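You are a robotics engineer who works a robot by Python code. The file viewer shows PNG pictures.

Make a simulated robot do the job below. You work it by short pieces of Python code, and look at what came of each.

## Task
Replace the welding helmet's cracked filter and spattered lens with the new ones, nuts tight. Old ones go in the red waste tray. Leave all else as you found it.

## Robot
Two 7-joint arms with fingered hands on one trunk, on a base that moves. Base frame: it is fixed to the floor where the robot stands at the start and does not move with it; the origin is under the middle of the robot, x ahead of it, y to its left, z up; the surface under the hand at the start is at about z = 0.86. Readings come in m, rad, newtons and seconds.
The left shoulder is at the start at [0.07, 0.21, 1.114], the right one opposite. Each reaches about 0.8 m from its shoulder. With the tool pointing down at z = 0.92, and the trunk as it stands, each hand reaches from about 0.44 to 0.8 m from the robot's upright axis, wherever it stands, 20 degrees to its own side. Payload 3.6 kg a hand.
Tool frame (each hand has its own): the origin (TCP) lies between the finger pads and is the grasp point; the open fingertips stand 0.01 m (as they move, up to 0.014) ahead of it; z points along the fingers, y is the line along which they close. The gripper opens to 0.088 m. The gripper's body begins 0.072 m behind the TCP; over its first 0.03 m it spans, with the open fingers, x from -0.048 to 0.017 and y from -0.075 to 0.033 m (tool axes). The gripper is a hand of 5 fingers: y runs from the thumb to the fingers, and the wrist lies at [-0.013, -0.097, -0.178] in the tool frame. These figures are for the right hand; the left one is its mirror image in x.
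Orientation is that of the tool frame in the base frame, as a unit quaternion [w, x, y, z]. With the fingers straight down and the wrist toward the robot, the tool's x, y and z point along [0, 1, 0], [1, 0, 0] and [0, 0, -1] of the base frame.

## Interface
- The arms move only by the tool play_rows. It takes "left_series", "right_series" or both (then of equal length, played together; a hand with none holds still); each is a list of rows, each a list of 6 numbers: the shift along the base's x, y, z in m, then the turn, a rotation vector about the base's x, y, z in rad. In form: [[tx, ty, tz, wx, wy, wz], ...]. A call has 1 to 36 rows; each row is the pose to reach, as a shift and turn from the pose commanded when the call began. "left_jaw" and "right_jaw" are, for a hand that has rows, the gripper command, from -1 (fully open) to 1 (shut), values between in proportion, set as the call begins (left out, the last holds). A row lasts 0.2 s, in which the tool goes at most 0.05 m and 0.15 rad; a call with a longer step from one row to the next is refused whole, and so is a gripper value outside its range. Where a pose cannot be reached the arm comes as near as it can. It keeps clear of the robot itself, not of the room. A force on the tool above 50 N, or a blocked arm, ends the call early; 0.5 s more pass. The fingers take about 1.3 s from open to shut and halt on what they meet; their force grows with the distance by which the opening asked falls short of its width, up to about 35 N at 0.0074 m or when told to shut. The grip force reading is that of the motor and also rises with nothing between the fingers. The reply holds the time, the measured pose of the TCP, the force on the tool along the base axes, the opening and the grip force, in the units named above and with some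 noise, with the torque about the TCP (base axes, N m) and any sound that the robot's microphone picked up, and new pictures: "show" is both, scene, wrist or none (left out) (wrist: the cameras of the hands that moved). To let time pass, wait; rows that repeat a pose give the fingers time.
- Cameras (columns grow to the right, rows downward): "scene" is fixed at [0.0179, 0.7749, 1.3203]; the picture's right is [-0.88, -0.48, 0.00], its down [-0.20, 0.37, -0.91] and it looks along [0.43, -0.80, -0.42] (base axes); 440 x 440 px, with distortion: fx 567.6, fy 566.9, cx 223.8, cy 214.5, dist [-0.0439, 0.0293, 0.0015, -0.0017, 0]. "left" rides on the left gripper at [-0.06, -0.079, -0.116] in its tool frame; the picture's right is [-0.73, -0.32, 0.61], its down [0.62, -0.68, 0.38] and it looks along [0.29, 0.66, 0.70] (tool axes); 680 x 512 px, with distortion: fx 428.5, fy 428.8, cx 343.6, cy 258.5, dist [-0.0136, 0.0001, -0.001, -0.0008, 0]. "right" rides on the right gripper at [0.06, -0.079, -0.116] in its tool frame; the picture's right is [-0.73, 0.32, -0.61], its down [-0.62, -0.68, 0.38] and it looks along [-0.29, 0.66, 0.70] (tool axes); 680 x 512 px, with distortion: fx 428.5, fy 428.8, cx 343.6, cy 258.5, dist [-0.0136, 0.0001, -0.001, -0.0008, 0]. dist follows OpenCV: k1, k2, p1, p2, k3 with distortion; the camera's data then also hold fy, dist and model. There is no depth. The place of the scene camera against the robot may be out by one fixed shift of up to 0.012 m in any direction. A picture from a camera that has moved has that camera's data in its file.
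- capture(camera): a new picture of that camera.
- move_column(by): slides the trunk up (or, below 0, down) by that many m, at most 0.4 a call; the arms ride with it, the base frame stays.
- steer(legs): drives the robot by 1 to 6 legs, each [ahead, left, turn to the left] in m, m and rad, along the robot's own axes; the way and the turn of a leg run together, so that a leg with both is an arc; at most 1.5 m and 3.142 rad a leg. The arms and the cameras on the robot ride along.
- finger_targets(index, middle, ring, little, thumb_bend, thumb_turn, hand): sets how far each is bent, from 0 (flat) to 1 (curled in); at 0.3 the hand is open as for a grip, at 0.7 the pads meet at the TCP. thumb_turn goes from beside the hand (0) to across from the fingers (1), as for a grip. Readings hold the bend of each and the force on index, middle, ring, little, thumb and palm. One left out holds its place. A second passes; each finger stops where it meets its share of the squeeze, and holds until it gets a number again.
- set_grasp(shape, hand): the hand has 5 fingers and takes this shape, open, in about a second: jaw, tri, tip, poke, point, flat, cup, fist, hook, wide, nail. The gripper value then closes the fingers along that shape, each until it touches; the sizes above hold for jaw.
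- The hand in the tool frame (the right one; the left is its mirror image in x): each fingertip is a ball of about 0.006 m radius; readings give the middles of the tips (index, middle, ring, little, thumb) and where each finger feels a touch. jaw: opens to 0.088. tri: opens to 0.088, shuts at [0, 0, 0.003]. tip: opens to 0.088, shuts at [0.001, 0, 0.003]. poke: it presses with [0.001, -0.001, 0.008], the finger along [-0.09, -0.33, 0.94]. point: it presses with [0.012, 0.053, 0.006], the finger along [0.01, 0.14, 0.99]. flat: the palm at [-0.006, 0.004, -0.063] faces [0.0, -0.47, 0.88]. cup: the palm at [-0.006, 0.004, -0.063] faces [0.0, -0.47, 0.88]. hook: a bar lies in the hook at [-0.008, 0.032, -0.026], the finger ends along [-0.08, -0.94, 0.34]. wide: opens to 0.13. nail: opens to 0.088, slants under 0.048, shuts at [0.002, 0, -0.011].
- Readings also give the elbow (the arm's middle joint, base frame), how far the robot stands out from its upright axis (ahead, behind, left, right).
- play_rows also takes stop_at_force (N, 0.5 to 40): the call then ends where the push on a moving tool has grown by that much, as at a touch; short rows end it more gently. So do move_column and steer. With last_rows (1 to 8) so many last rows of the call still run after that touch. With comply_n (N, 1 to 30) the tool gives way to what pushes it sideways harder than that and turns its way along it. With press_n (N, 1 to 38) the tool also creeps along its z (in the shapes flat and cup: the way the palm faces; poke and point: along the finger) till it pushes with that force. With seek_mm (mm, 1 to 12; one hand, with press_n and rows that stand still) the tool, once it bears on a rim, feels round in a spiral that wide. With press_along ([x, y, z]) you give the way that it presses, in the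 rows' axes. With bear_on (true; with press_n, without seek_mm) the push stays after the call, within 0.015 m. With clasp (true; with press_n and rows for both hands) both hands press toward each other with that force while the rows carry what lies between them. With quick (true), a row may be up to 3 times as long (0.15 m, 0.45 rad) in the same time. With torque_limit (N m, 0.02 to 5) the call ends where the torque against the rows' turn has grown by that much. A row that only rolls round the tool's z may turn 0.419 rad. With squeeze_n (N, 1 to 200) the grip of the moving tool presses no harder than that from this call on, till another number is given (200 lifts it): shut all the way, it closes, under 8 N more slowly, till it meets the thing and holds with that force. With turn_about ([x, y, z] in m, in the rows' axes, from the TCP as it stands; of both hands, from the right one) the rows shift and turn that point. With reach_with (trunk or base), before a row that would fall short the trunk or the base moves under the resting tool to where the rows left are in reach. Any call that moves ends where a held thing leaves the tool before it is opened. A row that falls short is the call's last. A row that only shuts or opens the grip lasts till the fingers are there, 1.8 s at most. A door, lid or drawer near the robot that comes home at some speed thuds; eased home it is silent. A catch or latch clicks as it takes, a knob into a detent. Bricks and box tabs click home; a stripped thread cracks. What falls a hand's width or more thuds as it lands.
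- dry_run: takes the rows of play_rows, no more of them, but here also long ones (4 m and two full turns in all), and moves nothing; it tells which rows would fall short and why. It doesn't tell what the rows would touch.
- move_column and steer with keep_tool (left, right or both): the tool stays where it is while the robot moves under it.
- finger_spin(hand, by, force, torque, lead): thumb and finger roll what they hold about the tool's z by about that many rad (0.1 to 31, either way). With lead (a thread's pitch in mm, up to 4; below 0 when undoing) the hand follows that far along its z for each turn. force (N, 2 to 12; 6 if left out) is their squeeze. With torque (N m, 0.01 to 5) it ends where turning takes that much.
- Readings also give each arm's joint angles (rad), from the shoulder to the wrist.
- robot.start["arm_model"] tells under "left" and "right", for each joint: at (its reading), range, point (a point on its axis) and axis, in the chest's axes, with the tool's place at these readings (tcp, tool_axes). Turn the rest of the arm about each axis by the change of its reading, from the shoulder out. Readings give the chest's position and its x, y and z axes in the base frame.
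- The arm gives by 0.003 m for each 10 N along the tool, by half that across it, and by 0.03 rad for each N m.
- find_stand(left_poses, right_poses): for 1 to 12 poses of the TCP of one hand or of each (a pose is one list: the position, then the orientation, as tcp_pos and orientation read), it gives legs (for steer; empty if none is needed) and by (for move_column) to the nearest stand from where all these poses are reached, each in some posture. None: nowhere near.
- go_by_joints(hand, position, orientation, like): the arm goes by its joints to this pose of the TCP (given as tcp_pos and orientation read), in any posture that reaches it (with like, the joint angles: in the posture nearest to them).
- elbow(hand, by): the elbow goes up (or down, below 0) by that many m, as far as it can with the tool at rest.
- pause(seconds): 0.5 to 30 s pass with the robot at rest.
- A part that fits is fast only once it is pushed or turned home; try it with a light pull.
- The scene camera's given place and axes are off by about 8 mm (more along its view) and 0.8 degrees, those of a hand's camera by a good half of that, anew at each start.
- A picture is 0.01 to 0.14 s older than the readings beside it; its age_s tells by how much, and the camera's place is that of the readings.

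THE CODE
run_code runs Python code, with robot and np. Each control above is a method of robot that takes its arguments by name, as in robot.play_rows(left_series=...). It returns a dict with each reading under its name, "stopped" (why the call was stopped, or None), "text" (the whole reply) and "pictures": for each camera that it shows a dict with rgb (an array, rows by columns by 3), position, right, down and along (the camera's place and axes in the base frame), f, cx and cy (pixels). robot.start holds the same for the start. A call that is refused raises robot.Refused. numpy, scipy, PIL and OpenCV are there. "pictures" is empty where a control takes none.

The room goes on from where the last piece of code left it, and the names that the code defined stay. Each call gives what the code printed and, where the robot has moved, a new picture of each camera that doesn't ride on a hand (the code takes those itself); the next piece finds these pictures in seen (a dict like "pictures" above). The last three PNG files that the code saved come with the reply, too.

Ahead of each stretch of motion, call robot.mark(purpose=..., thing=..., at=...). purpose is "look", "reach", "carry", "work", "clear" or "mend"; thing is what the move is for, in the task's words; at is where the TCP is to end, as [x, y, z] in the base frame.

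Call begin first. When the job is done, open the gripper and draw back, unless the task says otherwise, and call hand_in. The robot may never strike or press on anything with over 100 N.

Request:
begin()

```text
The code runs in /workdir/runs/start0.
time: 0.0
left_tcp_pos: [0.5105, 0.2519, 1.1503]
left_orientation: [-0.001, 0.707, 0.707, -0.001]
left_force: [0.8, 0.7, -0.1]
left_wrist_torque: [0.0, -0.03, -0.04]
left_gripper_width: 0.0879
left_gripper_force: 0.0
left_shape: jaw
left_bend: [0.3, 0.3, 0.3, 0.3, 0.3, 0.97]
left_finger forces: [0.0, 0.0, 0.0, 0.0, 0.0, 0.0]
left_fingertips: [[-0.0055, 0.0492, 0.0028], [0.0097, 0.0498, 0.0033], [0.0231, 0.0503, 0.0001], [0.0356, 0.0483, -0.0158], [0.0009, -0.0497, 0.0006]]
left_joint angles: [-0.328, 2.334, 0.646, 1.848, 1.874, -1.04, 0.766]
left_elbow: [0.1676, 0.4179, 1.3184]
right_tcp_pos: [0.398, -0.0979, 1.2036]
right_orientation: [-0.001, 0.708, 0.706, -0.001]
right_force: [-0.2, -0.1, -0.5]
right_wrist_torque: [-0.01, 0.0, -0.05]
right_gripper_width: 0.0876
right_gripper_force: 0.0
right_shape: jaw
right_bend: [0.3, 0.3, 0.3, 0.3, 0.3, 0.97]
right_finger forces: [0.0, 0.0, 0.0, 0.0, 0.0, 0.0]
right_fingertips: [[0.0053, 0.0485, 0.0021], [-0.0091, 0.0505, 0.0023], [-0.0228, 0.0496, 0.0001], [-0.0366, 0.0477, -0.0159], [-0.0001, -0.0493, 0.0006]]
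right_joint angles: [2.704, 0.668, -1.883, 2.023, 1.913, -1.412, 1.267]
right_elbow: [0.1885, -0.3804, 1.3432]
trunk travel left (down, up): [-0.65, 0.29]
robot x, y, heading: [-0.0006, 0.0043, -0.003]
stands out: [0.574, 0.267, 0.5, 0.447]
chest position: [0.0027, -0.0004, 1.1143]
chest axes: [[1.0, 0.0, -0.002], [0.0, 1.0, -0.0004], [0.002, 0.0004, 1.0]]
at 0 s; pictures: scene
```

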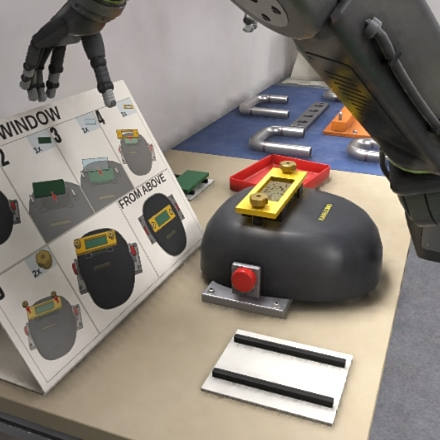

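```python
from PIL import Image
import cv2, json
print(robot.start.keys())
def save(p,name,scale=1):
    im=Image.fromarray(p['rgb'])
    if scale!=1: im=im.resize((int(im.width*scale),int(im.height*scale)),Image.LANCZOS)
    im.save(name)
P={}
for c in ['scene','left','right']:
    r=robot.capture(camera=c)
    p=r['pictures'][c]; P[c]=p
    print(c,{k:v for k,v in p.items() if k!='rgb'})
    save(p,c+'0.png',2.5 if c=='scene' else 1.6)
print(robot.start['arm_model'])
```

```text
dict_keys(['stopped', 'text', 'time', 'left_tcp_pos', 'left_orientation', 'left_force', 'left_wrist_torque', 'left_gripper_width', 'left_gripper_force', 'left_shape', 'left_bend', 'left_finger forces', 'left_fingertips', 'left_joint angles', 'left_elbow', 'right_tcp_pos', 'right_orientation', 'right_force', 'right_wrist_torque', 'right_gripper_width', 'right_gripper_force', 'right_shape', 'right_bend', 'right_finger forces', 'right_fingertips', 'right_joint angles', 'right_elbow', 'trunk travel left (down, up)', 'robot x, y, heading', 'stands out', 'chest position', 'chest axes', 'pictures', 'arm_model'])
scene {'position': array([0.0179, 0.7749, 1.3203]), 'right': array([-0.8796, -0.4758,  0.    ]), 'down': array([-0.2004,  0.3704, -0.907 ]), 'along': array([ 0.4315, -0.7978, -0.4211]), 'f': 567.6, 'cx': 223.8, 'cy': 214.5, 'fy': 566.9, 'dist': array([-0.0439,  0.0293,  0.0015, -0.0017,  0.    ]), 'model': 'radial', 'age_s': 0.099}
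left {'position': array([0.431 , 0.1918, 1.266 ]), 'right': array([-0.3233, -0.7255, -0.6076]), 'down': array([-0.6817,  0.6239, -0.3823]), 'along': array([ 0.6564,  0.2905, -0.6962]), 'f': 428.5, 'cx': 343.6, 'cy': 258.5, 'fy': 428.8, 'dist': array([-0.0136,  0.0001, -0.001 , -0.0008,  0.    ]), 'model': 'radial', 'age_s': 0.021}
right {'position': array([ 0.318 , -0.038 ,  1.3205]), 'right': array([ 0.3236, -0.726 ,  0.6068]), 'down': array([-0.6807, -0.6241, -0.3837]), 'along': array([ 0.6572, -0.2889, -0.6961]), 'f': 428.5, 'cx': 343.6, 'cy': 258.5, 'fy': 428.8, 'dist': array([-0.0136,  0.0001, -0.001 , -0.0008,  0.    ]), 'model': 'radial', 'age_s': 0.038}
{'left': {'at': [-0.32795, 2.33263, 0.64612, 1.84795, 1.87518, -1.04022, 0.76672], 'range': [[-1.15192, 2.96706], [-0.40143, 2.56563], [-2.56563, 2.56563], [0.03491, 2.51327], [-2.86234, 2.86234], [-1.41372, 1.41372], [-3.00197, 3.00197]], 'point': [[0.0677, 0.1419, 0.0003], [0.0677, 0.2098, 0.0004], [0.0881, 0.2764, 0.0606], [0.1616, 0.4196, 0.2056], [0.2496, 0.3809, 0.2226], [0.4083, 0.2625, 0.217], [0.4415, 0.2625, 0.1732]], 'axis': [[0.0, -1.0, -0.0004], [0.9473, 0.0001, -0.3202], [-0.221, -0.7233, -0.6542], [0.3854, 0.5514, -0.7398], [-0.8012, 0.5977, 0.0281], [-0.5522, -0.7204, -0.4196], [-0.6044, -0.0009, 0.7967]], 'slides': [False, False, False, False, False, False, False], 'tcp': [0.5057, 0.2501, 0.0395], 'tool_axes': [[-0.0009, 1.0, 0.0005], [1.0, 0.0009, 0.0032], [0.0032, 0.0005, -1.0]]}, 'right': {'at': [2.70317, 0.66829, -1.88408, 2.02353, 1.91253, -1.41127, 1.26781], 'range': [[-1.15192, 2.96706], [-0.40143, 2.56563], [-2.56563, 2.56563], [0.03491, 2.51327], [-2.86234, 2.86234], [-1.41372, 1.41372], [-3.00197, 3.00197]], 'point': [[0.0677, -0.1428, 0.0002], [0.0677, -0.2107, 0.0002], [0.0982, -0.2678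, 0.0656], [0.1849, -0.3792, 0.2301], [0.231, -0.2981, 0.2588], [0.2964, -0.1114, 0.2692], [0.3296, -0.1113, 0.2254]], 'axis': [[0.0, -1.0, -0.0004], [0.9063, 0.0002, -0.4226], [0.3317, -0.6199, 0.7111], [-0.7815, 0.2416, 0.5752], [0.3301, 0.9425, 0.0525], [0.7607, -0.2985, 0.5764], [0.6042, 0.0013, -0.7968]], 'slides': [False, False, False, False, False, False, False], 'tcp': [0.3938, -0.0985, 0.0917], 'tool_axes': [[-0.0006, 1.0, 0.0012], [1.0, 0.0006, 0.0031], [0.0031, 0.0012, -1.0]]}}
at 0 s; pictures: scene0.png, left0.png, right0.png
```

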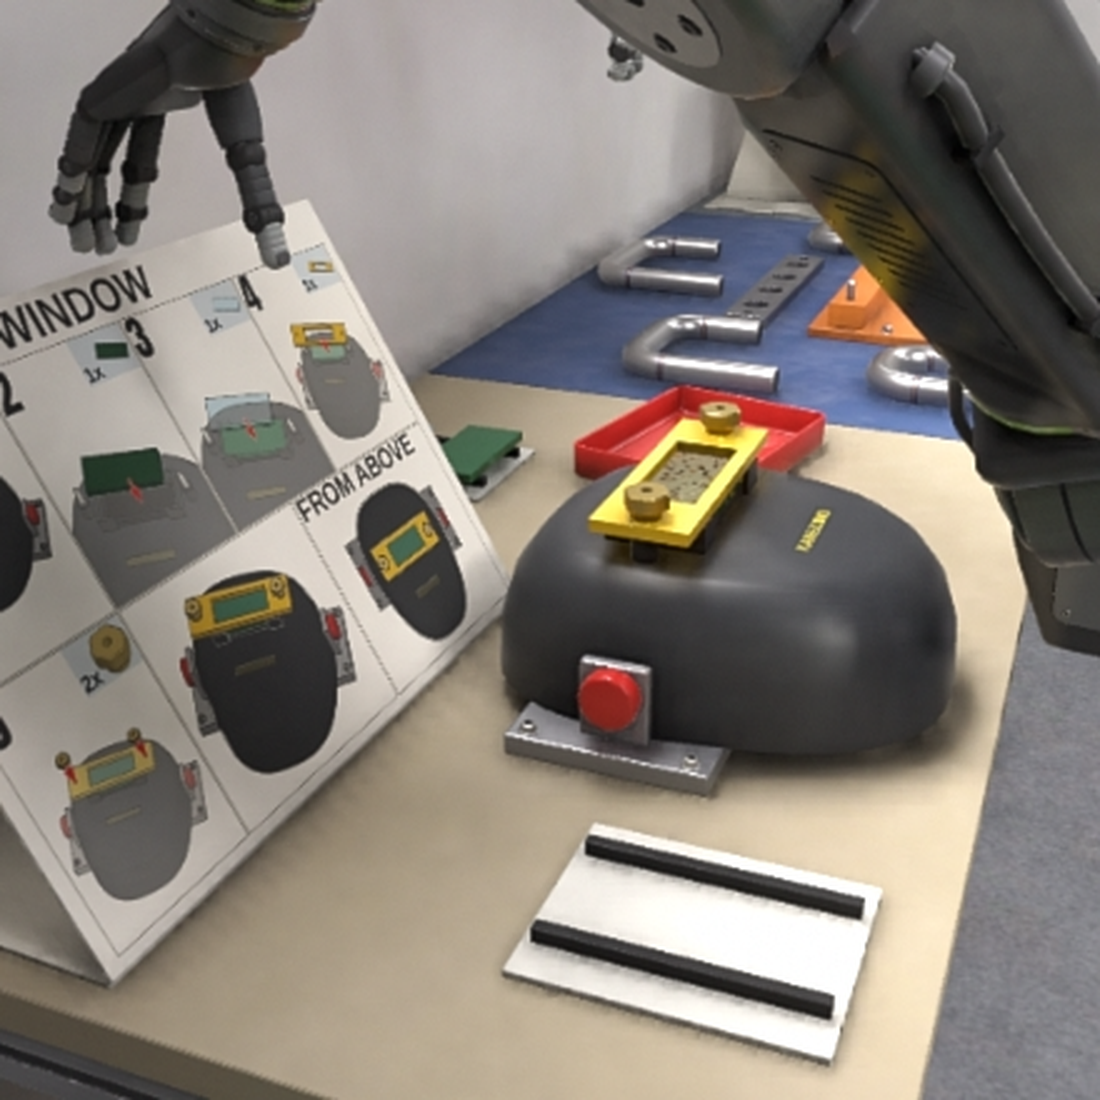

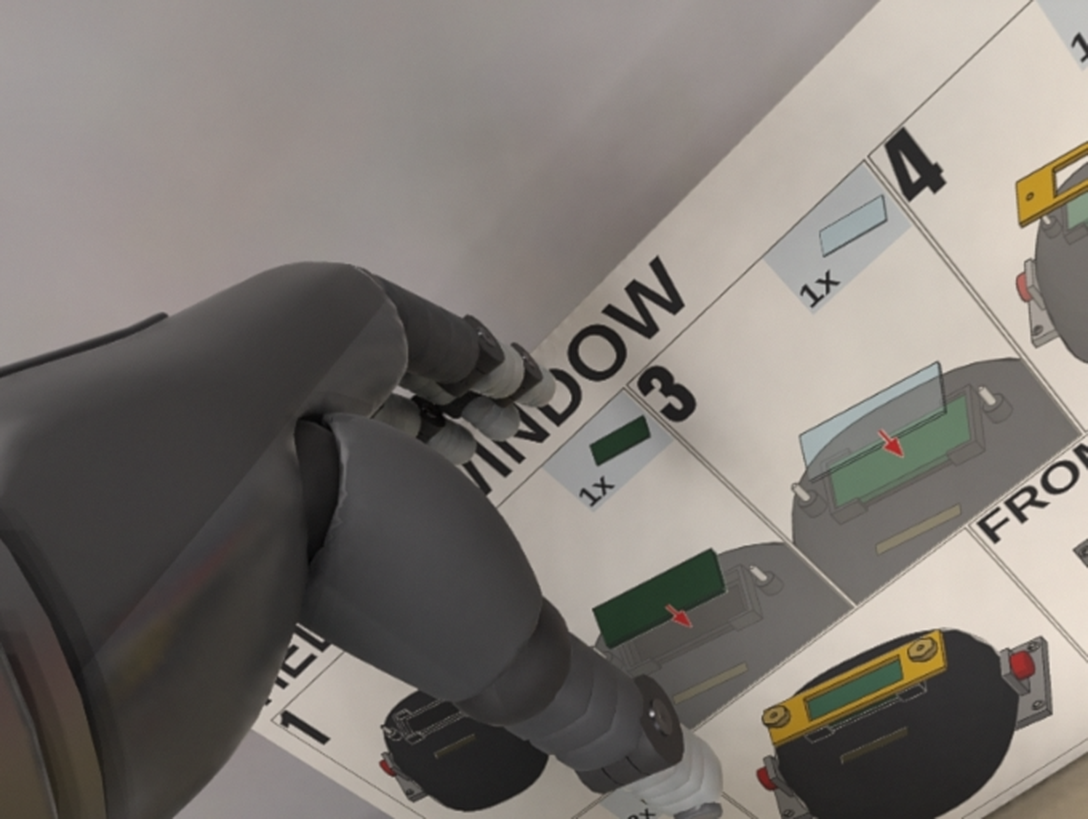

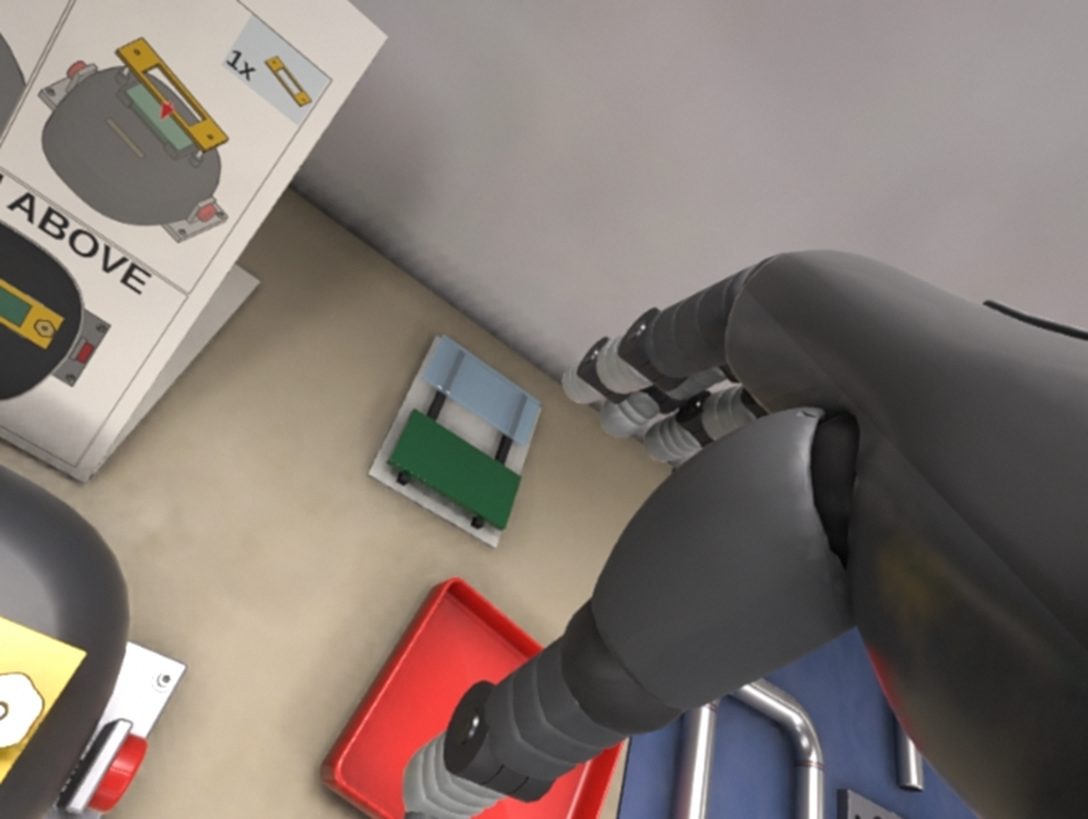

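```python
from scipy.spatial.transform import Rotation as Rot
def K(p): return np.array([[p['f'],0,p['cx']],[0,p.get('fy',p['f']),p['cy']],[0,0,1.]])
def Rc(p):
    return np.stack([p['right'],p['down'],p['along']],1)
def ray(p,u,v):
    x=cv2.undistortPoints(np.array([[[u,v]]],float),K(p),np.array(p['dist'],float))[0,0]
    d=Rc(p)@np.array([x[0],x[1],1]); return np.array(p['position'],float),d/np.linalg.norm(d)
def onz(p,u,v,z):
    o,d=ray(p,u,v); return o+d*(z-o[2])/d[2]
def proj(p,X):
    X=np.atleast_2d(np.array(X,float))
    c=(X-p['position'])@Rc(p)
    uv,_=cv2.projectPoints(c,np.zeros(3),np.zeros(3),K(p),np.array(p['dist'],float))
    return uv[:,0,:]
def tri(obs):
    A=np.zeros((3,3));b=np.zeros(3);rs=[]
    for p,u,v in obs:
        o,d=ray(p,u,v);M=np.eye(3)-np.outer(d,d);A+=M;b+=M@o;rs.append((o,d))
    X=np.linalg.solve(A,b)
    return X,[np.linalg.norm(np.cross(X-o,d)) for o,d in rs]
def crop(p,box,name,scale=6,step=10,pts=None,gamma=1.0):
    x0,y0,x1,y1=box
    im=p['rgb'][y0:y1,x0:x1]
    if gamma!=1: im=(255*(im/255.)**gamma).astype(np.uint8)
    im=cv2.resize(im,None,fx=scale,fy=scale,interpolation=cv2.INTER_CUBIC).copy()
    for x in range((x0//step+1)*step,x1,step):
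        X=int((x-x0+.5)*scale); cv2.line(im,(X,0),(X,8),(0,255,255),1)
        if x%(2*step)==0: cv2.putText(im,str(x),(X-12,20),0,.4,(0,255,255),1)
    for y in range((y0//step+1)*step,y1,step):
        Y=int((y-y0+.5)*scale); cv2.line(im,(0,Y),(8,Y),(0,255,255),1)
        if y%(2*step)==0: cv2.putText(im,str(y),(10,Y+4),0,.4,(0,255,255),1)
    if pts is not None:
        for u,v in pts:
            cv2.drawMarker(im,(int((u-x0+.5)*scale),int((v-y0+.5)*scale)),(255,0,255),cv2.MARKER_CROSS,10,1)
    Image.fromarray(im).save(name)
crop(P['scene'],(190,140,350,320),'a.png',6)
crop(P['right'],(200,190,400,510),'b.png',4)
crop(P['left'],(340,60,680,512),'c.png',3)
```

```text
at 0 s; pictures: a.png, b.png, c.png
```

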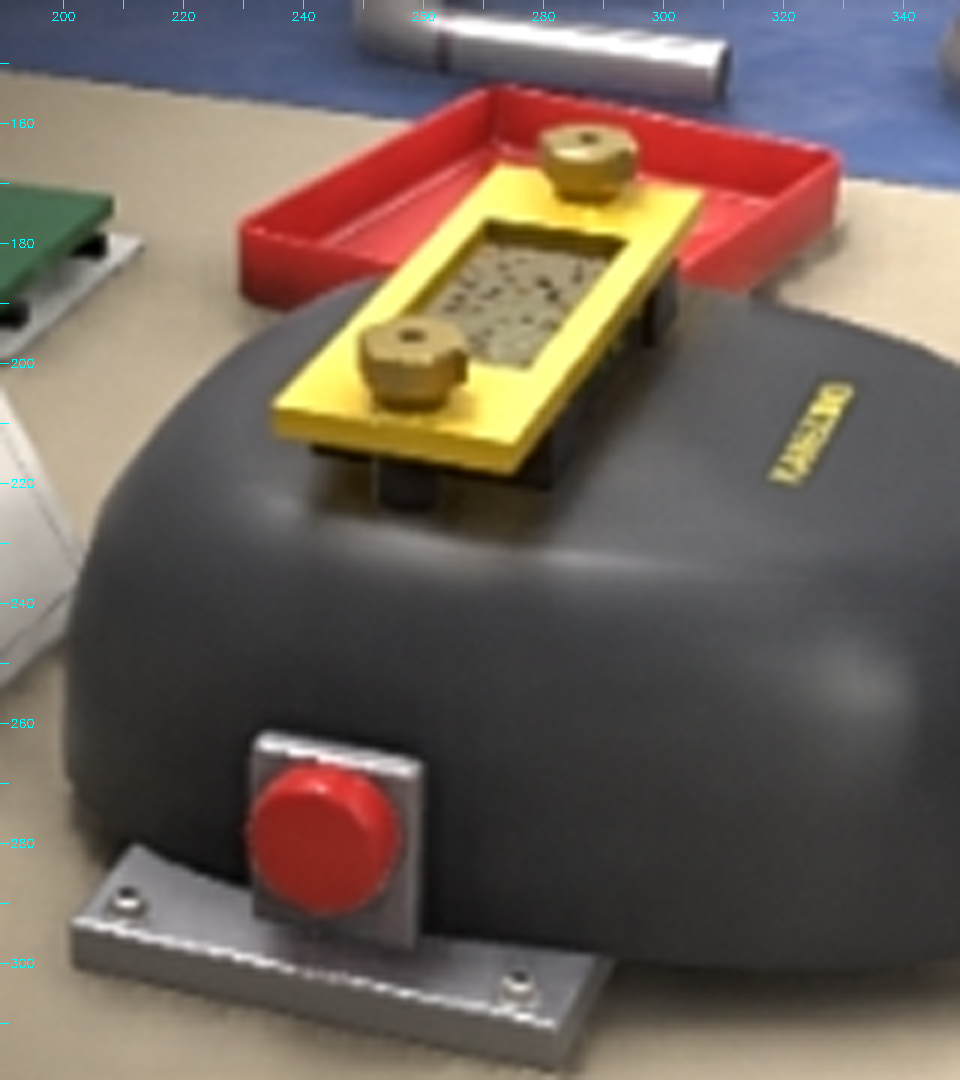

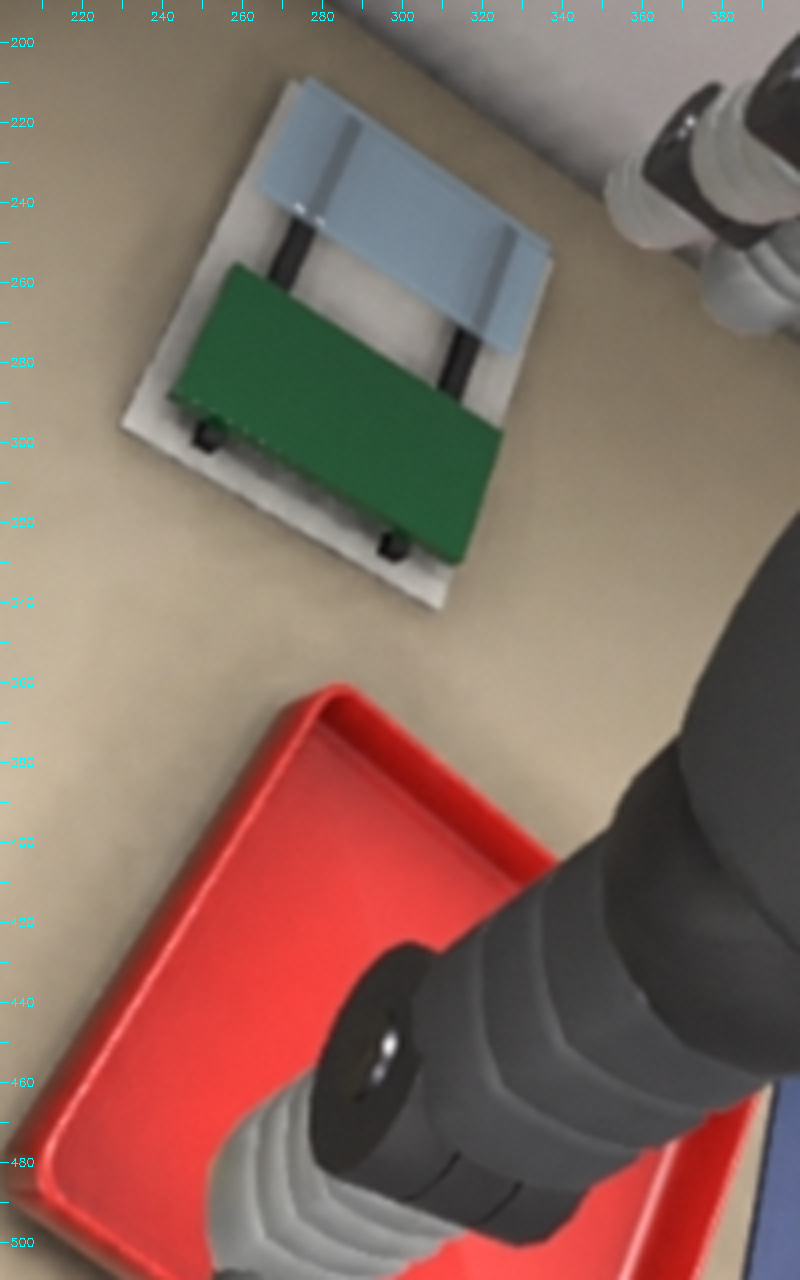

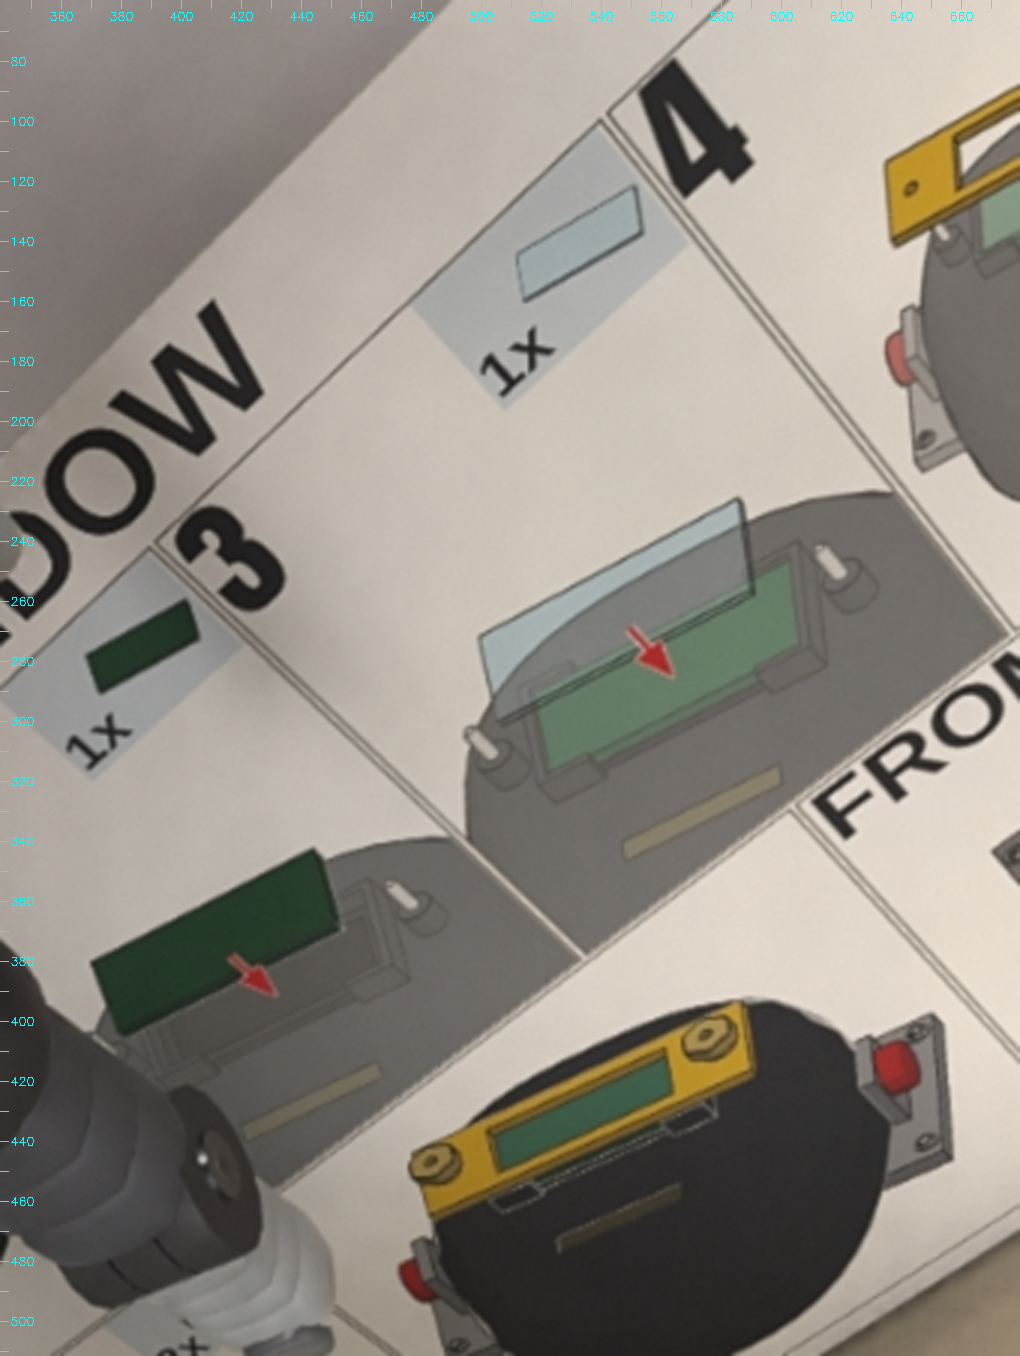

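```python
S=P['scene'];R0=P['right']
crop(R0,(0,370,140,512),'a.png',7)
crop(S,(190,310,370,440),'b.png',6)
crop(S,(160,150,240,210),'c.png',10)
print('frame corner',tri([(S,272.5,167),(R0,53,407.5)]))
print('nut',tri([(S,287.7,162.3),(R0,1,444)]))
print('tray corner',tri([(S,230,176.5),(R0,207,482)]),tri([(S,272,154),(R0,284,361)]),tri([(S,230,176.5),(R0,284,361)]))
for n,uv in dict(a=(273,210),b=(337,254),c=(310,342),d=(230,296)).items(): print('rack',n,onz(R0,*uv,0.863))
for n,uv in dict(a=(238,330),b=(353,355),c=(333,423),d=(201.5,388.5)).items(): print('rack2',n,onz(S,*uv,0.863))
for uv in [(440,130*0+176),(400,260),(368,438),(20,400),(200,154)]: print('table',onz(S,*uv,0.86))
```

```text
frame corner (array([ 0.36860624, -0.04140411,  0.99651725]), [np.float64(0.0008187636350965604), np.float64(0.0008187636350964738)])
nut (array([ 0.33909117, -0.03293713,  1.0124538 ]), [np.float64(0.0011480494306460945), np.float64(0.0011480494306461847)])
tray corner (array([ 0.43871964, -0.1482737 ,  0.9304646 ]), [np.float64(0.05720405861854745), np.float64(0.05720405861854736)]) (array([ 0.45889568, -0.17365999,  0.97882471]), [np.float64(0.03229569726406854), np.float64(0.03229569726406851)]) (array([ 0.53449089, -0.20284029,  0.89524297]), [np.float64(0.002318107783911739), np.float64(0.0023181077839117426)])
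rack a [ 0.73184708 -0.09801233  0.863     ]
rack b [ 0.74806622 -0.2148699   0.863     ]
rack c [ 0.59698154 -0.23565112  0.863     ]
rack d [ 0.58085267 -0.11555747  0.863     ]
rack2 a [0.29597135 0.22091071 0.863     ]
rack2 b [0.14538159 0.19899485 0.863     ]
rack2 c [0.13081938 0.31971648 0.863     ]
rack2 d [0.28199719 0.34045888 0.863     ]
table [ 0.15573738 -0.51553413  0.86      ]
table [ 0.14902835 -0.07887695  0.86      ]
table [0.09231839 0.31961961 0.86      ]
table [0.45491083 0.45238368 0.86      ]
table [ 0.71328636 -0.38561405  0.86      ]
at 0 s; pictures: a.png, b.png, c.png
```

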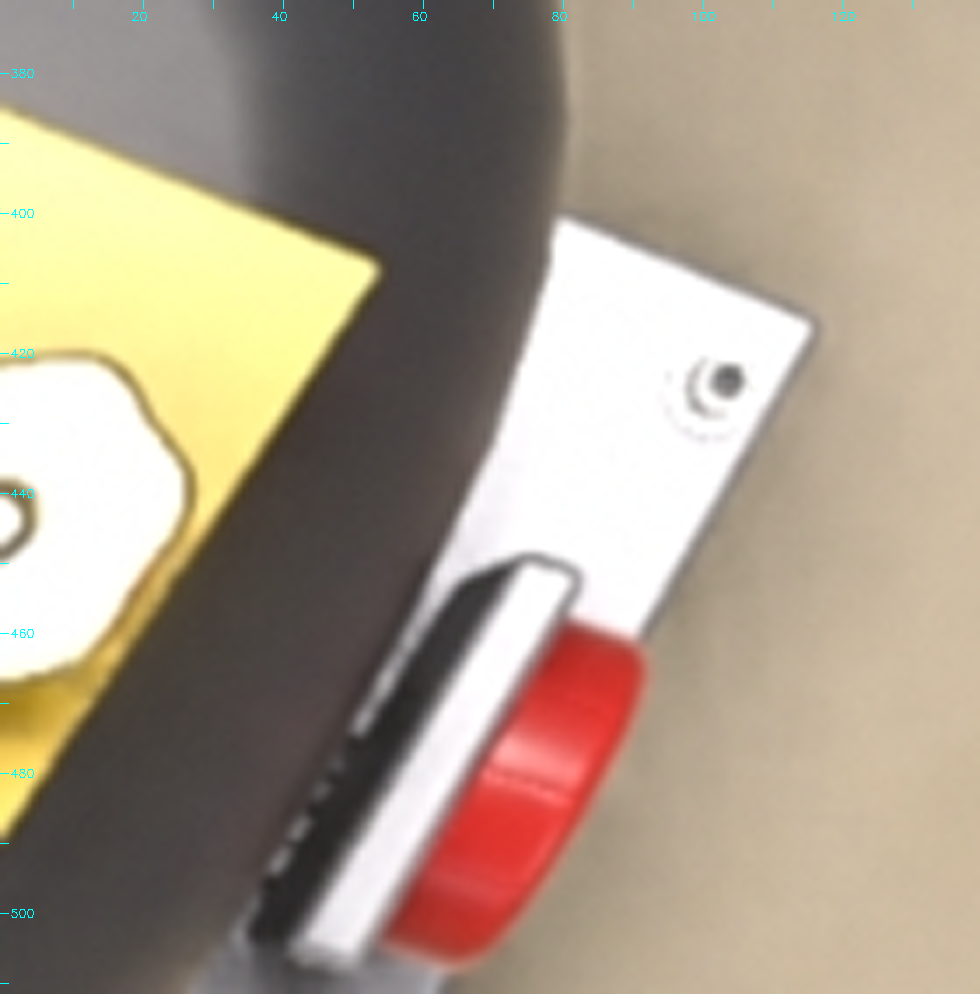

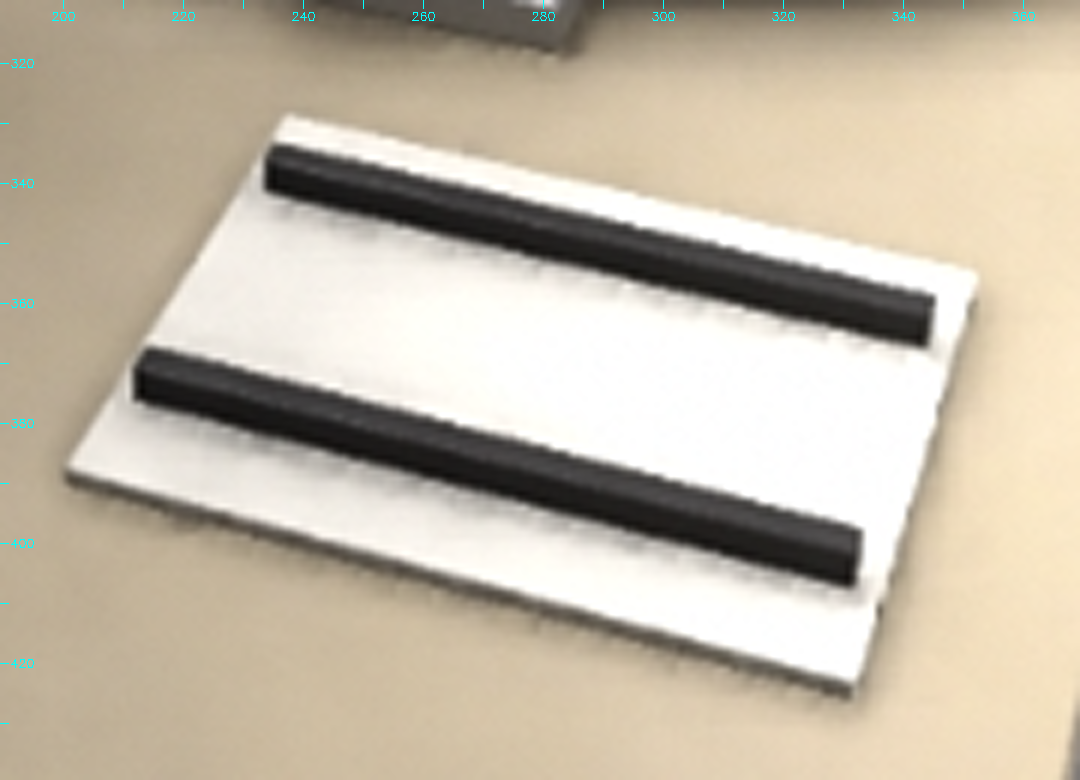

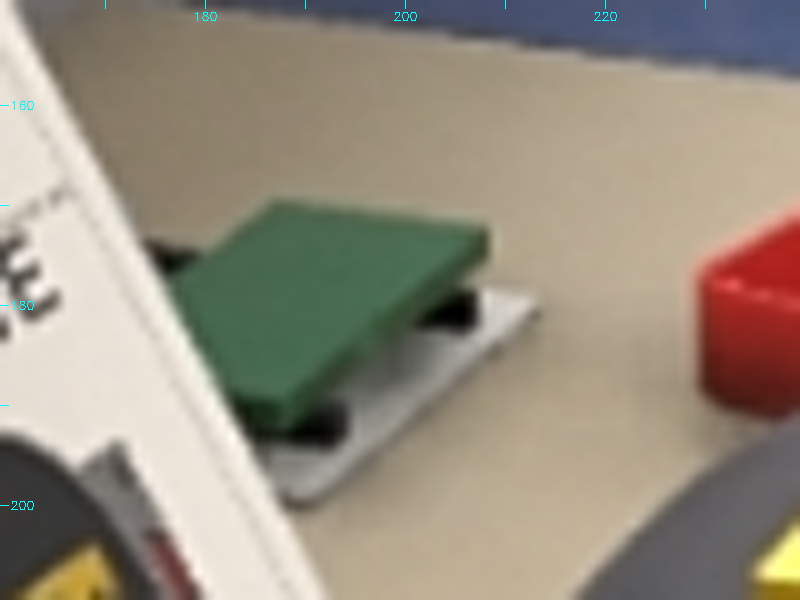

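```python
np.set_printoptions(precision=4,suppress=True,linewidth=150)
zf=0.9965
C=[onz(S,*uv,zf) for uv in [(235.5,206.5),(275.5,213),(306.3,171.5),(272.5,167)]]
for c in C: print('frame',c)
print([np.linalg.norm(C[i]-C[(i+1)%4]) for i in range(4)])
nL=onz(S,258,195.3,1.0125); nR=onz(S,287.7,162.3,1.0125); print(nL,nR,np.linalg.norm(nL-nR),np.degrees(np.arctan2(*( (nL-nR)[[0,1]]*[-1,1]))))
print('nut width',np.linalg.norm(onz(S,249,198,1.01)-onz(S,267,198,1.01)))
for uv in [(230,176.5),(272,154),(329.5,165)]: print('tray',onz(S,*uv,0.89))
for uv in [(284,361),(201,486),(390,462)]: print('trayR',onz(R0,*uv,0.89))
print('filter',tri([(S,208.3,172.5),(R0,315,330)]),tri([(S,187.5,169.7),(R0,325,298)]),tri([(S,187,190),(R0,242,288)]))
print('rack',tri([(S,213.5,180),(R0,310,342)]),tri([(S,190,200),(R0,230,296)]))
print('card top', tri([(S,122,80),(R0,241,23)]), 'card foot',tri([(S,205,240),(R0,55,301)]), onz(S,45,394,0.86))
for uv in [(242,288),(315,330),(325,298),(258.5,255)]: print('filt',onz(R0,*uv,0.876))
for uv in [(263.5,237),(328,278),(337.5,251),(276.5,208)]: print('lens',onz(R0,*uv,0.873))
D0=np.array([[0,1,0],[1,0,0],[0,0,-1.]])
def Ryaw(deg): return Rot.from_euler('z',deg,degrees=True).as_matrix()@D0
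def quat(R):
    q=Rot.from_matrix(R).as_quat(); return [q[3],q[0],q[1],q[2]]
def mat(q): return Rot.from_quat([q[1],q[2],q[3],q[0]]).as_matrix()
def pose(p,yaw): return [float(x) for x in list(p)+quat(Ryaw(yaw))]
r=robot.find_stand(left_poses=[pose([0.317,0.12,1.005],-20),pose([0.328,0.043,0.993],8),pose([0.328,0.043,1.05],8),pose([0.30,0.27,0.875],-20)],
 right_poses=[pose([0.339,-0.033,1.005],30),pose([0.328,0.043,0.985],8),pose([0.43,-0.29,0.89],8),pose([0.61,-0.17,0.875],8),pose([0.71,-0.16,0.875],8)])
print(r)
```

```text
frame [0.348  0.1303 0.9965]
frame [0.29   0.1236 0.9965]
frame [ 0.3109 -0.0483  0.9965]
frame [ 0.3677 -0.0414  0.9965]
[np.float64(0.05833751958037333), np.float64(0.17319080206739604), np.float64(0.05728574066618599), np.float64(0.17284477027177186)]
[0.3217 0.1133 1.0125] [ 0.3379 -0.033   1.0125] 0.1471942688531269 6.319505584817686
nut width 0.02496562075827306
tray [ 0.5378 -0.2139  0.89  ]
tray [ 0.5198 -0.3905  0.89  ]
tray [ 0.3766 -0.3828  0.89  ]
trayR [ 0.5396 -0.2044  0.89  ]
trayR [ 0.3903 -0.186   0.89  ]
trayR [ 0.5128 -0.3905  0.89  ]
filter (array([ 0.5995, -0.2257,  0.885 ]), [np.float64(0.0021279436227183606), np.float64(0.002127943622718394)]) (array([ 0.6486, -0.2191,  0.8853]), [np.float64(0.0023315839998017175), np.float64(0.00233158399980176)]) (array([ 0.5857, -0.1184,  0.8847]), [np.float64(0.0005342020540716715), np.float64(0.0005342020540717559)])
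rack (array([ 0.5924, -0.2348,  0.8658]), [np.float64(0.002599302739035342), np.float64(0.002599302739035406)]) (array([ 0.578 , -0.1153,  0.8659]), [np.float64(0.0011388827877796548), np.float64(0.0011388827877797999)])
card top (array([0.609 , 0.0319, 1.1293]), [np.float64(0.0008966660422040373), np.float64(0.0008966660422039913)]) card foot (array([0.4652, 0.0177, 0.8634]), [np.float64(0.00048234788454534793), np.float64(0.0004823478845454328)]) [0.437  0.4315 0.86  ]
filt [ 0.5917 -0.1199  0.876 ]
filt [ 0.6078 -0.2293  0.876 ]
filt [ 0.6585 -0.2227  0.876 ]
filt [ 0.645  -0.1143  0.876 ]
lens [ 0.6752 -0.107   0.873 ]
lens [ 0.6918 -0.2149  0.873 ]
lens [ 0.744  -0.2096  0.873 ]
lens [ 0.73  -0.099  0.873]
{'stopped': None, 'text': 'legs: [[-0.075, -0.15, 0.0], [0.0, 0.0, 0.524]]\nby: 0.0', 'legs': [[-0.075, -0.15, 0.0], [0.0, 0.0, 0.524]], 'by': 0.0, 'pictures': {}}
at 0 s; pictures: scene
```

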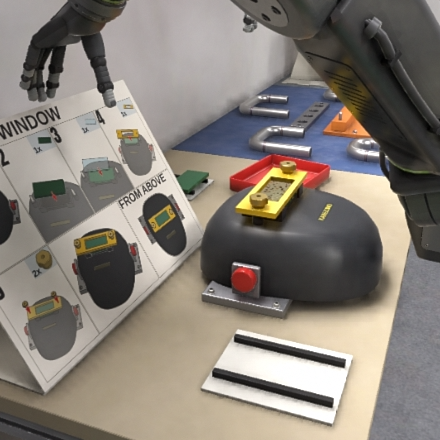

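```python
from scipy.optimize import least_squares
AM=robot.start['arm_model']
def fk(hand,q,full=False):
    m=AM[hand];R=np.eye(3);t=np.zeros(3);pts=[]
    for i in range(7):
        p=np.array(m['point'][i]);a=np.array(m['axis'][i]);a=a/np.linalg.norm(a)
        pts.append(R@p+t)
        Ri=Rot.from_rotvec(a*(q[i]-m['at'][i])).as_matrix()
        t=t+R@(p-Ri@p);R=R@Ri
    T=R@np.array(m['tcp'])+t; RR=R@np.array(m['tool_axes']).T
    return (T,RR,pts) if full else (T,RR)
def ik_all(hand,p,R,chest=(0,0,1.114),head=0,n=36):
    # sweep elbow swivel through multi-start, return solutions sorted by limit margin
    m=AM[hand];lo,hi=np.array(m['range']).T
    Rb=Rot.from_euler('z',head,degrees=True).as_matrix()
    pc=Rb.T@(np.array(p)-np.array(chest));Rc_=Rb.T@R
    out=[];rng=np.random.default_rng(0)
    for k in range(n):
        q0=np.array(m['at']) if k==0 else lo+(hi-lo)*rng.uniform(.1,.9,7)
        q0=np.clip(q0,lo+1e-3,hi-1e-3)
        def f(q):
            T,RR=fk(hand,q)
            return np.r_[(T-pc)*10,Rot.from_matrix(RR@Rc_.T).as_rotvec(),0.01*((2*q-lo-hi)/(hi-lo))**4]
        s=least_squares(f,q0,bounds=(lo,hi),max_nfev=40)
        if np.linalg.norm(s.fun[:6])<0.005:
            T,RR,pts=fk(hand,s.x,True)
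            out.append((min((s.x-lo).min(),(hi-s.x).min()),s.x,Rb@pts[3]+chest))
    out.sort(key=lambda a:-a[0]);return out
def rows_to(p0,R0_,p1,R1,n=None):
    dp=np.array(p1)-np.array(p0);w=Rot.from_matrix(R1@R0_.T).as_rotvec()
    if n is None: n=int(max(1,np.ceil(np.linalg.norm(dp)/0.04),np.ceil(np.linalg.norm(w)/0.12)))
    return [list(map(float,np.r_[dp*k/n,w*k/n])) for k in range(1,n+1)]
st=robot.start
for hand,p,y in [('right',[0.339,-0.033,1.005],30),('right',[0.339,-0.033,1.005],8),('right',[0.328,0.043,0.985],8),('right',[0.45,-0.29,0.89],8),('right',[0.62,-0.17,0.88],8),('right',[0.70,-0.16,0.88],8),('left',[0.322,0.113,1.005],-20),('left',[0.328,0.043,0.993],8),('left',[0.28,0.28,0.875],-20)]:
    r=robot.dry_run(**{hand+'_series':rows_to(st[hand+'_tcp_pos'],mat(st[hand+'_orientation']),p,Ryaw(y))})
    print(hand,p,y,r['text'])
print(r.keys())
```

```text
right [0.339, -0.033, 1.005] 30 right hand would fall short: row 6 (row 6: joint 4 at its end (1 is at the shoulder); short by 0.019 m and 0.052 rad; the last pose is in reach with the trunk moved by -0.05 m; with reach_with the robot looks for a place from which the rows are in reach)
right fingertips at the last pose, as now bent (base frame): [[0.378, -0.004, 1.004], [0.386, -0.016, 1.003], [0.393, -0.028, 1.006], [0.398, -0.04, 1.022], [0.295, -0.058, 1.005]]
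right [0.339, -0.033, 1.005] 8 every row is in reach
right fingertips at the last pose, as now bent (base frame): [[0.386, -0.021, 1.004], [0.389, -0.035, 1.003], [0.391, -0.049, 1.006], [0.391, -0.062, 1.022], [0.289, -0.04, 1.005]]
right [0.328, 0.043, 0.985] 8 every row is in reach
right fingertips at the last pose, as now bent (base frame): [[0.375, 0.055, 0.984], [0.378, 0.041, 0.983], [0.38, 0.027, 0.986], [0.38, 0.014, 1.002], [0.278, 0.036, 0.985]]
right [0.45, -0.29, 0.89] 8 every row is in reach
right fingertips at the last pose, as now bent (base frame): [[0.497, -0.278, 0.889], [0.5, -0.292, 0.888], [0.502, -0.306, 0.891], [0.502, -0.319, 0.907], [0.4, -0.297, 0.89]]
right [0.62, -0.17, 0.88] 8 every row is in reach
right fingertips at the last pose, as now bent (base frame): [[0.667, -0.158, 0.879], [0.67, -0.172, 0.878], [0.672, -0.186, 0.881], [0.672, -0.199, 0.897], [0.57, -0.177, 0.88]]
right [0.7, -0.16, 0.88] 8 every row is in reach
right fingertips at the last pose, as now bent (base frame): [[0.747, -0.148, 0.879], [0.75, -0.162, 0.878], [0.752, -0.176, 0.881], [0.752, -0.189, 0.897], [0.65, -0.167, 0.88]]
left [0.322, 0.113, 1.005] -20 left hand would fall short: row 6, 7 (row 6: joint 4 at its end (1 is at the shoulder); short by 0.036 m and 0.052 rad; the last pose is in reach with the trunk moved by -0.1 m; with reach_with the robot looks for a place from which the rows are in reach)
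left fingertips at the last pose, as now bent (base frame): [[0.365, 0.09, 1.005], [0.371, 0.103, 1.004], [0.376, 0.116, 1.007], [0.378, 0.129, 1.023], [0.274, 0.129, 1.005]]
left [0.328, 0.043, 0.993] 8 left hand would fall short: row 7, 8 (row 7: joint 2, 4, 6 at its end (1 is at the shoulder); short by 0.017 m and 0.017 rad; the last pose is in reach with the trunk moved by -0.05 m; with reach_with the robot looks for a place from which the rows are in reach)
left fingertips at the last pose, as now bent (base frame): [[0.376, 0.044, 0.993], [0.375, 0.058, 0.992], [0.373, 0.071, 0.995], [0.369, 0.084, 1.011], [0.277, 0.035, 0.993]]
left [0.28, 0.28, 0.875] -20 left hand would fall short: row 6, 7, 8, 9, 10 (row 6: joint 4 at its end (1 is at the shoulder); short by 0.013 m and 0.017 rad; the last pose is in reach with the trunk moved by 0.15 m; with reach_with the robot looks for a place from which the rows are in reach)
left fingertips at the last pose, as now bent (base frame): [[0.323, 0.257, 0.875], [0.329, 0.27, 0.874], [0.334, 0.283, 0.877], [0.336, 0.296, 0.893], [0.232, 0.296, 0.875]]
dict_keys(['stopped', 'text', 'left hand would fall short', 'left fingertips at the last pose, as now bent (base frame)', 'pictures'])
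at 0 s; pictures: scene
```

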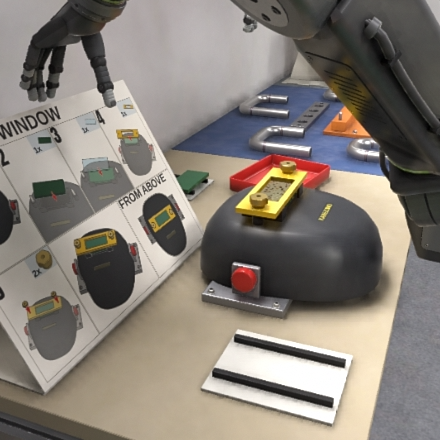

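```python
import time
def jac(hand,q):
    m=AM[hand];R=np.eye(3);t=np.zeros(3);ps=[];ax=[]
    for i in range(7):
        p=np.array(m['point'][i]);a=np.array(m['axis'][i]);a=a/np.linalg.norm(a)
        ps.append(R@p+t);ax.append(R@a)
        Ri=cv2.Rodrigues(a*(q[i]-m['at'][i]))[0]
        t=t+R@(p-Ri@p);R=R@Ri
    T=R@np.array(m['tcp'])+t; RR=R@np.array(m['tool_axes']).T
    ps=np.array(ps);ax=np.array(ax)
    return T,RR,np.vstack([np.cross(ax,T-ps).T,ax.T]),ps
def ik(hand,p,R,chest=(0,0,1.114),head=0,q0=None,it=120):
    m=AM[hand];lo,hi=np.array(m['range']).T
    Rb=Rot.from_euler('z',head,degrees=True).as_matrix()
    pc=Rb.T@(np.array(p)-np.array(chest));Rt=Rb.T@R
    q=np.array(m['at'] if q0 is None else q0,float)
    for k in range(it):
        T,RR,J,ps=jac(hand,q)
        e=np.r_[pc-T,cv2.Rodrigues(Rt@RR.T)[0][:,0]]
        Jp=J.T@np.linalg.inv(J@J.T+1e-5*np.eye(6))
        g=np.exp(-(q-lo)*6)-np.exp(-(hi-q)*6)
        dq=Jp@e+(np.eye(7)-Jp@J)@g*(0.15 if k<it-8 else 0)
        q=q+dq*min(1,0.25/np.abs(dq).max())
    mg=np.minimum(q-lo,hi-q)
    return (mg.min() if np.linalg.norm(e)<2e-3 else -9),int(mg.argmin())+1,q,Rb@ps[3]+chest
tests=[('right',[0.339,-0.033,1.005],8),('right',[0.339,-0.033,1.06],8),('right',[0.322,0.113,1.005],8),('right',[0.322,0.113,1.005],38),('right',[0.328,0.043,0.985],8),('right',[0.328,0.043,1.05],8),('right',[0.45,-0.29,0.89],8),('right',[0.70,-0.16,0.88],8),('right',[0.36,-0.15,0.87],8),('left',[0.322,0.113,1.005],8),('left',[0.322,0.113,1.005],-20),('left',[0.328,0.043,0.993],8),('left',[0.36,0.3,1.05],8),('left',[0.28,0.28,0.875],8),('left',[0.36,0.28,0.87],8)]
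t0=time.time()
for bx in [0,-0.04,-0.08]:
  for cz in [1.014,1.064,1.114,1.2,1.3]:
    print(bx,cz,' '.join('%5.2f/%d'%ik(h,p,Ryaw(y),(bx,0,cz),it=50)[:2] for h,p,y in tests))
print(time.time()-t0)
```

```text
0 1.014  0.18/4  0.18/6  0.28/6  0.45/4  0.29/4  0.22/6  0.27/4  0.55/6 -0.13/4  0.03/4  0.01/4 -0.13/2  0.23/4 -0.36/4 -0.11/4
0 1.064  0.08/4  0.19/4  0.33/6  0.36/4  0.22/4  0.29/6  0.25/4  0.56/3 -0.14/4 -0.08/4 -0.10/4 -0.16/2  0.11/4 -0.37/4 -0.12/4
0 1.114  0.01/4  0.09/4  0.29/2  0.31/4  0.17/4  0.24/4  0.26/4  0.55/3 -0.10/4 -0.16/4 -0.19/4 -0.21/2  0.01/4 -0.33/4 -0.09/4
0 1.2 -0.02/4 -0.02/4  0.17/2  0.28/4  0.16/4  0.16/4  0.36/4  0.53/3  0.04/4 -0.20/4 -0.23/4 -0.30/2 -0.09/4 -0.15/4  0.06/4
0 1.3  0.08/4  0.00/4  0.10/2  0.33/2  0.16/6  0.19/4  0.47/3  0.53/4  0.26/6 -0.20/2 -0.11/4 -0.53/2 -0.05/4 -0.36/1 -0.26/1
-0.04 1.014  0.28/4  0.22/6  0.31/6  0.47/6  0.34/6  0.26/6  0.36/6  0.52/6  0.01/4  0.08/2  0.12/4 -0.12/2  0.31/6 -0.24/4  0.02/4
-0.04 1.064  0.18/4  0.29/4  0.35/6  0.46/4  0.31/4  0.32/6  0.40/4  0.60/6  0.00/4  0.03/4  0.01/4 -0.14/2  0.22/4 -0.25/4  0.02/4
-0.04 1.114  0.12/4  0.19/4  0.32/2  0.41/4  0.26/4  0.33/4  0.41/4  0.61/3  0.03/4 -0.04/4 -0.06/4 -0.17/2  0.13/4 -0.22/4  0.05/4
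-0.04 1.2  0.09/4  0.10/4  0.23/2  0.38/4  0.26/4  0.25/4  0.49/3  0.42/4  0.16/4 -0.07/4 -0.09/4 -0.24/2  0.04/4 -0.06/4  0.14/1
-0.04 1.3  0.18/4  0.12/4  0.17/2  0.41/2  0.21/6  0.28/4  0.47/3 -9.00/4  0.35/6 -0.14/2 -0.02/1 -0.43/2  0.08/4 -0.29/1 -0.23/1
-0.08 1.014  0.33/6  0.26/6  0.33/6  0.48/6  0.36/6  0.29/6  0.42/6 -9.00/4  0.15/4  0.07/2  0.24/2 -0.12/2  0.32/6 -0.11/4  0.17/4
-0.08 1.064  0.30/4  0.32/6  0.37/6  0.54/6  0.40/6  0.35/6  0.50/3 -9.00/4  0.15/4  0.07/2  0.14/4 -0.13/2  0.35/4 -0.12/4  0.16/4
-0.08 1.114  0.25/4  0.31/4  0.34/2  0.52/4  0.37/4  0.39/6  0.50/3 -9.00/4  0.18/4  0.06/2  0.08/4 -0.15/2  0.26/4 -0.09/4  0.19/4
-0.08 1.2  0.22/4  0.23/4  0.28/2  0.48/2  0.37/6  0.37/4  0.49/3 -9.00/4  0.30/4  0.00/2  0.05/4 -0.20/2  0.18/4  0.05/4  0.11/1
code6:24: RuntimeWarning: divide by zero encountered in scalar divide
  q=q+dq*min(1,0.25/np.abs(dq).max())
-0.08 1.3  0.26/6  0.24/4  0.24/2  0.45/3  0.26/6  0.33/6  0.46/3 -9.00/4  0.44/3 -0.11/2 -0.00/1 -0.29/2  0.21/4 -0.24/1 -0.22/1
5.73321533203125
at 0 s; pictures: none, as the robot has not moved
```

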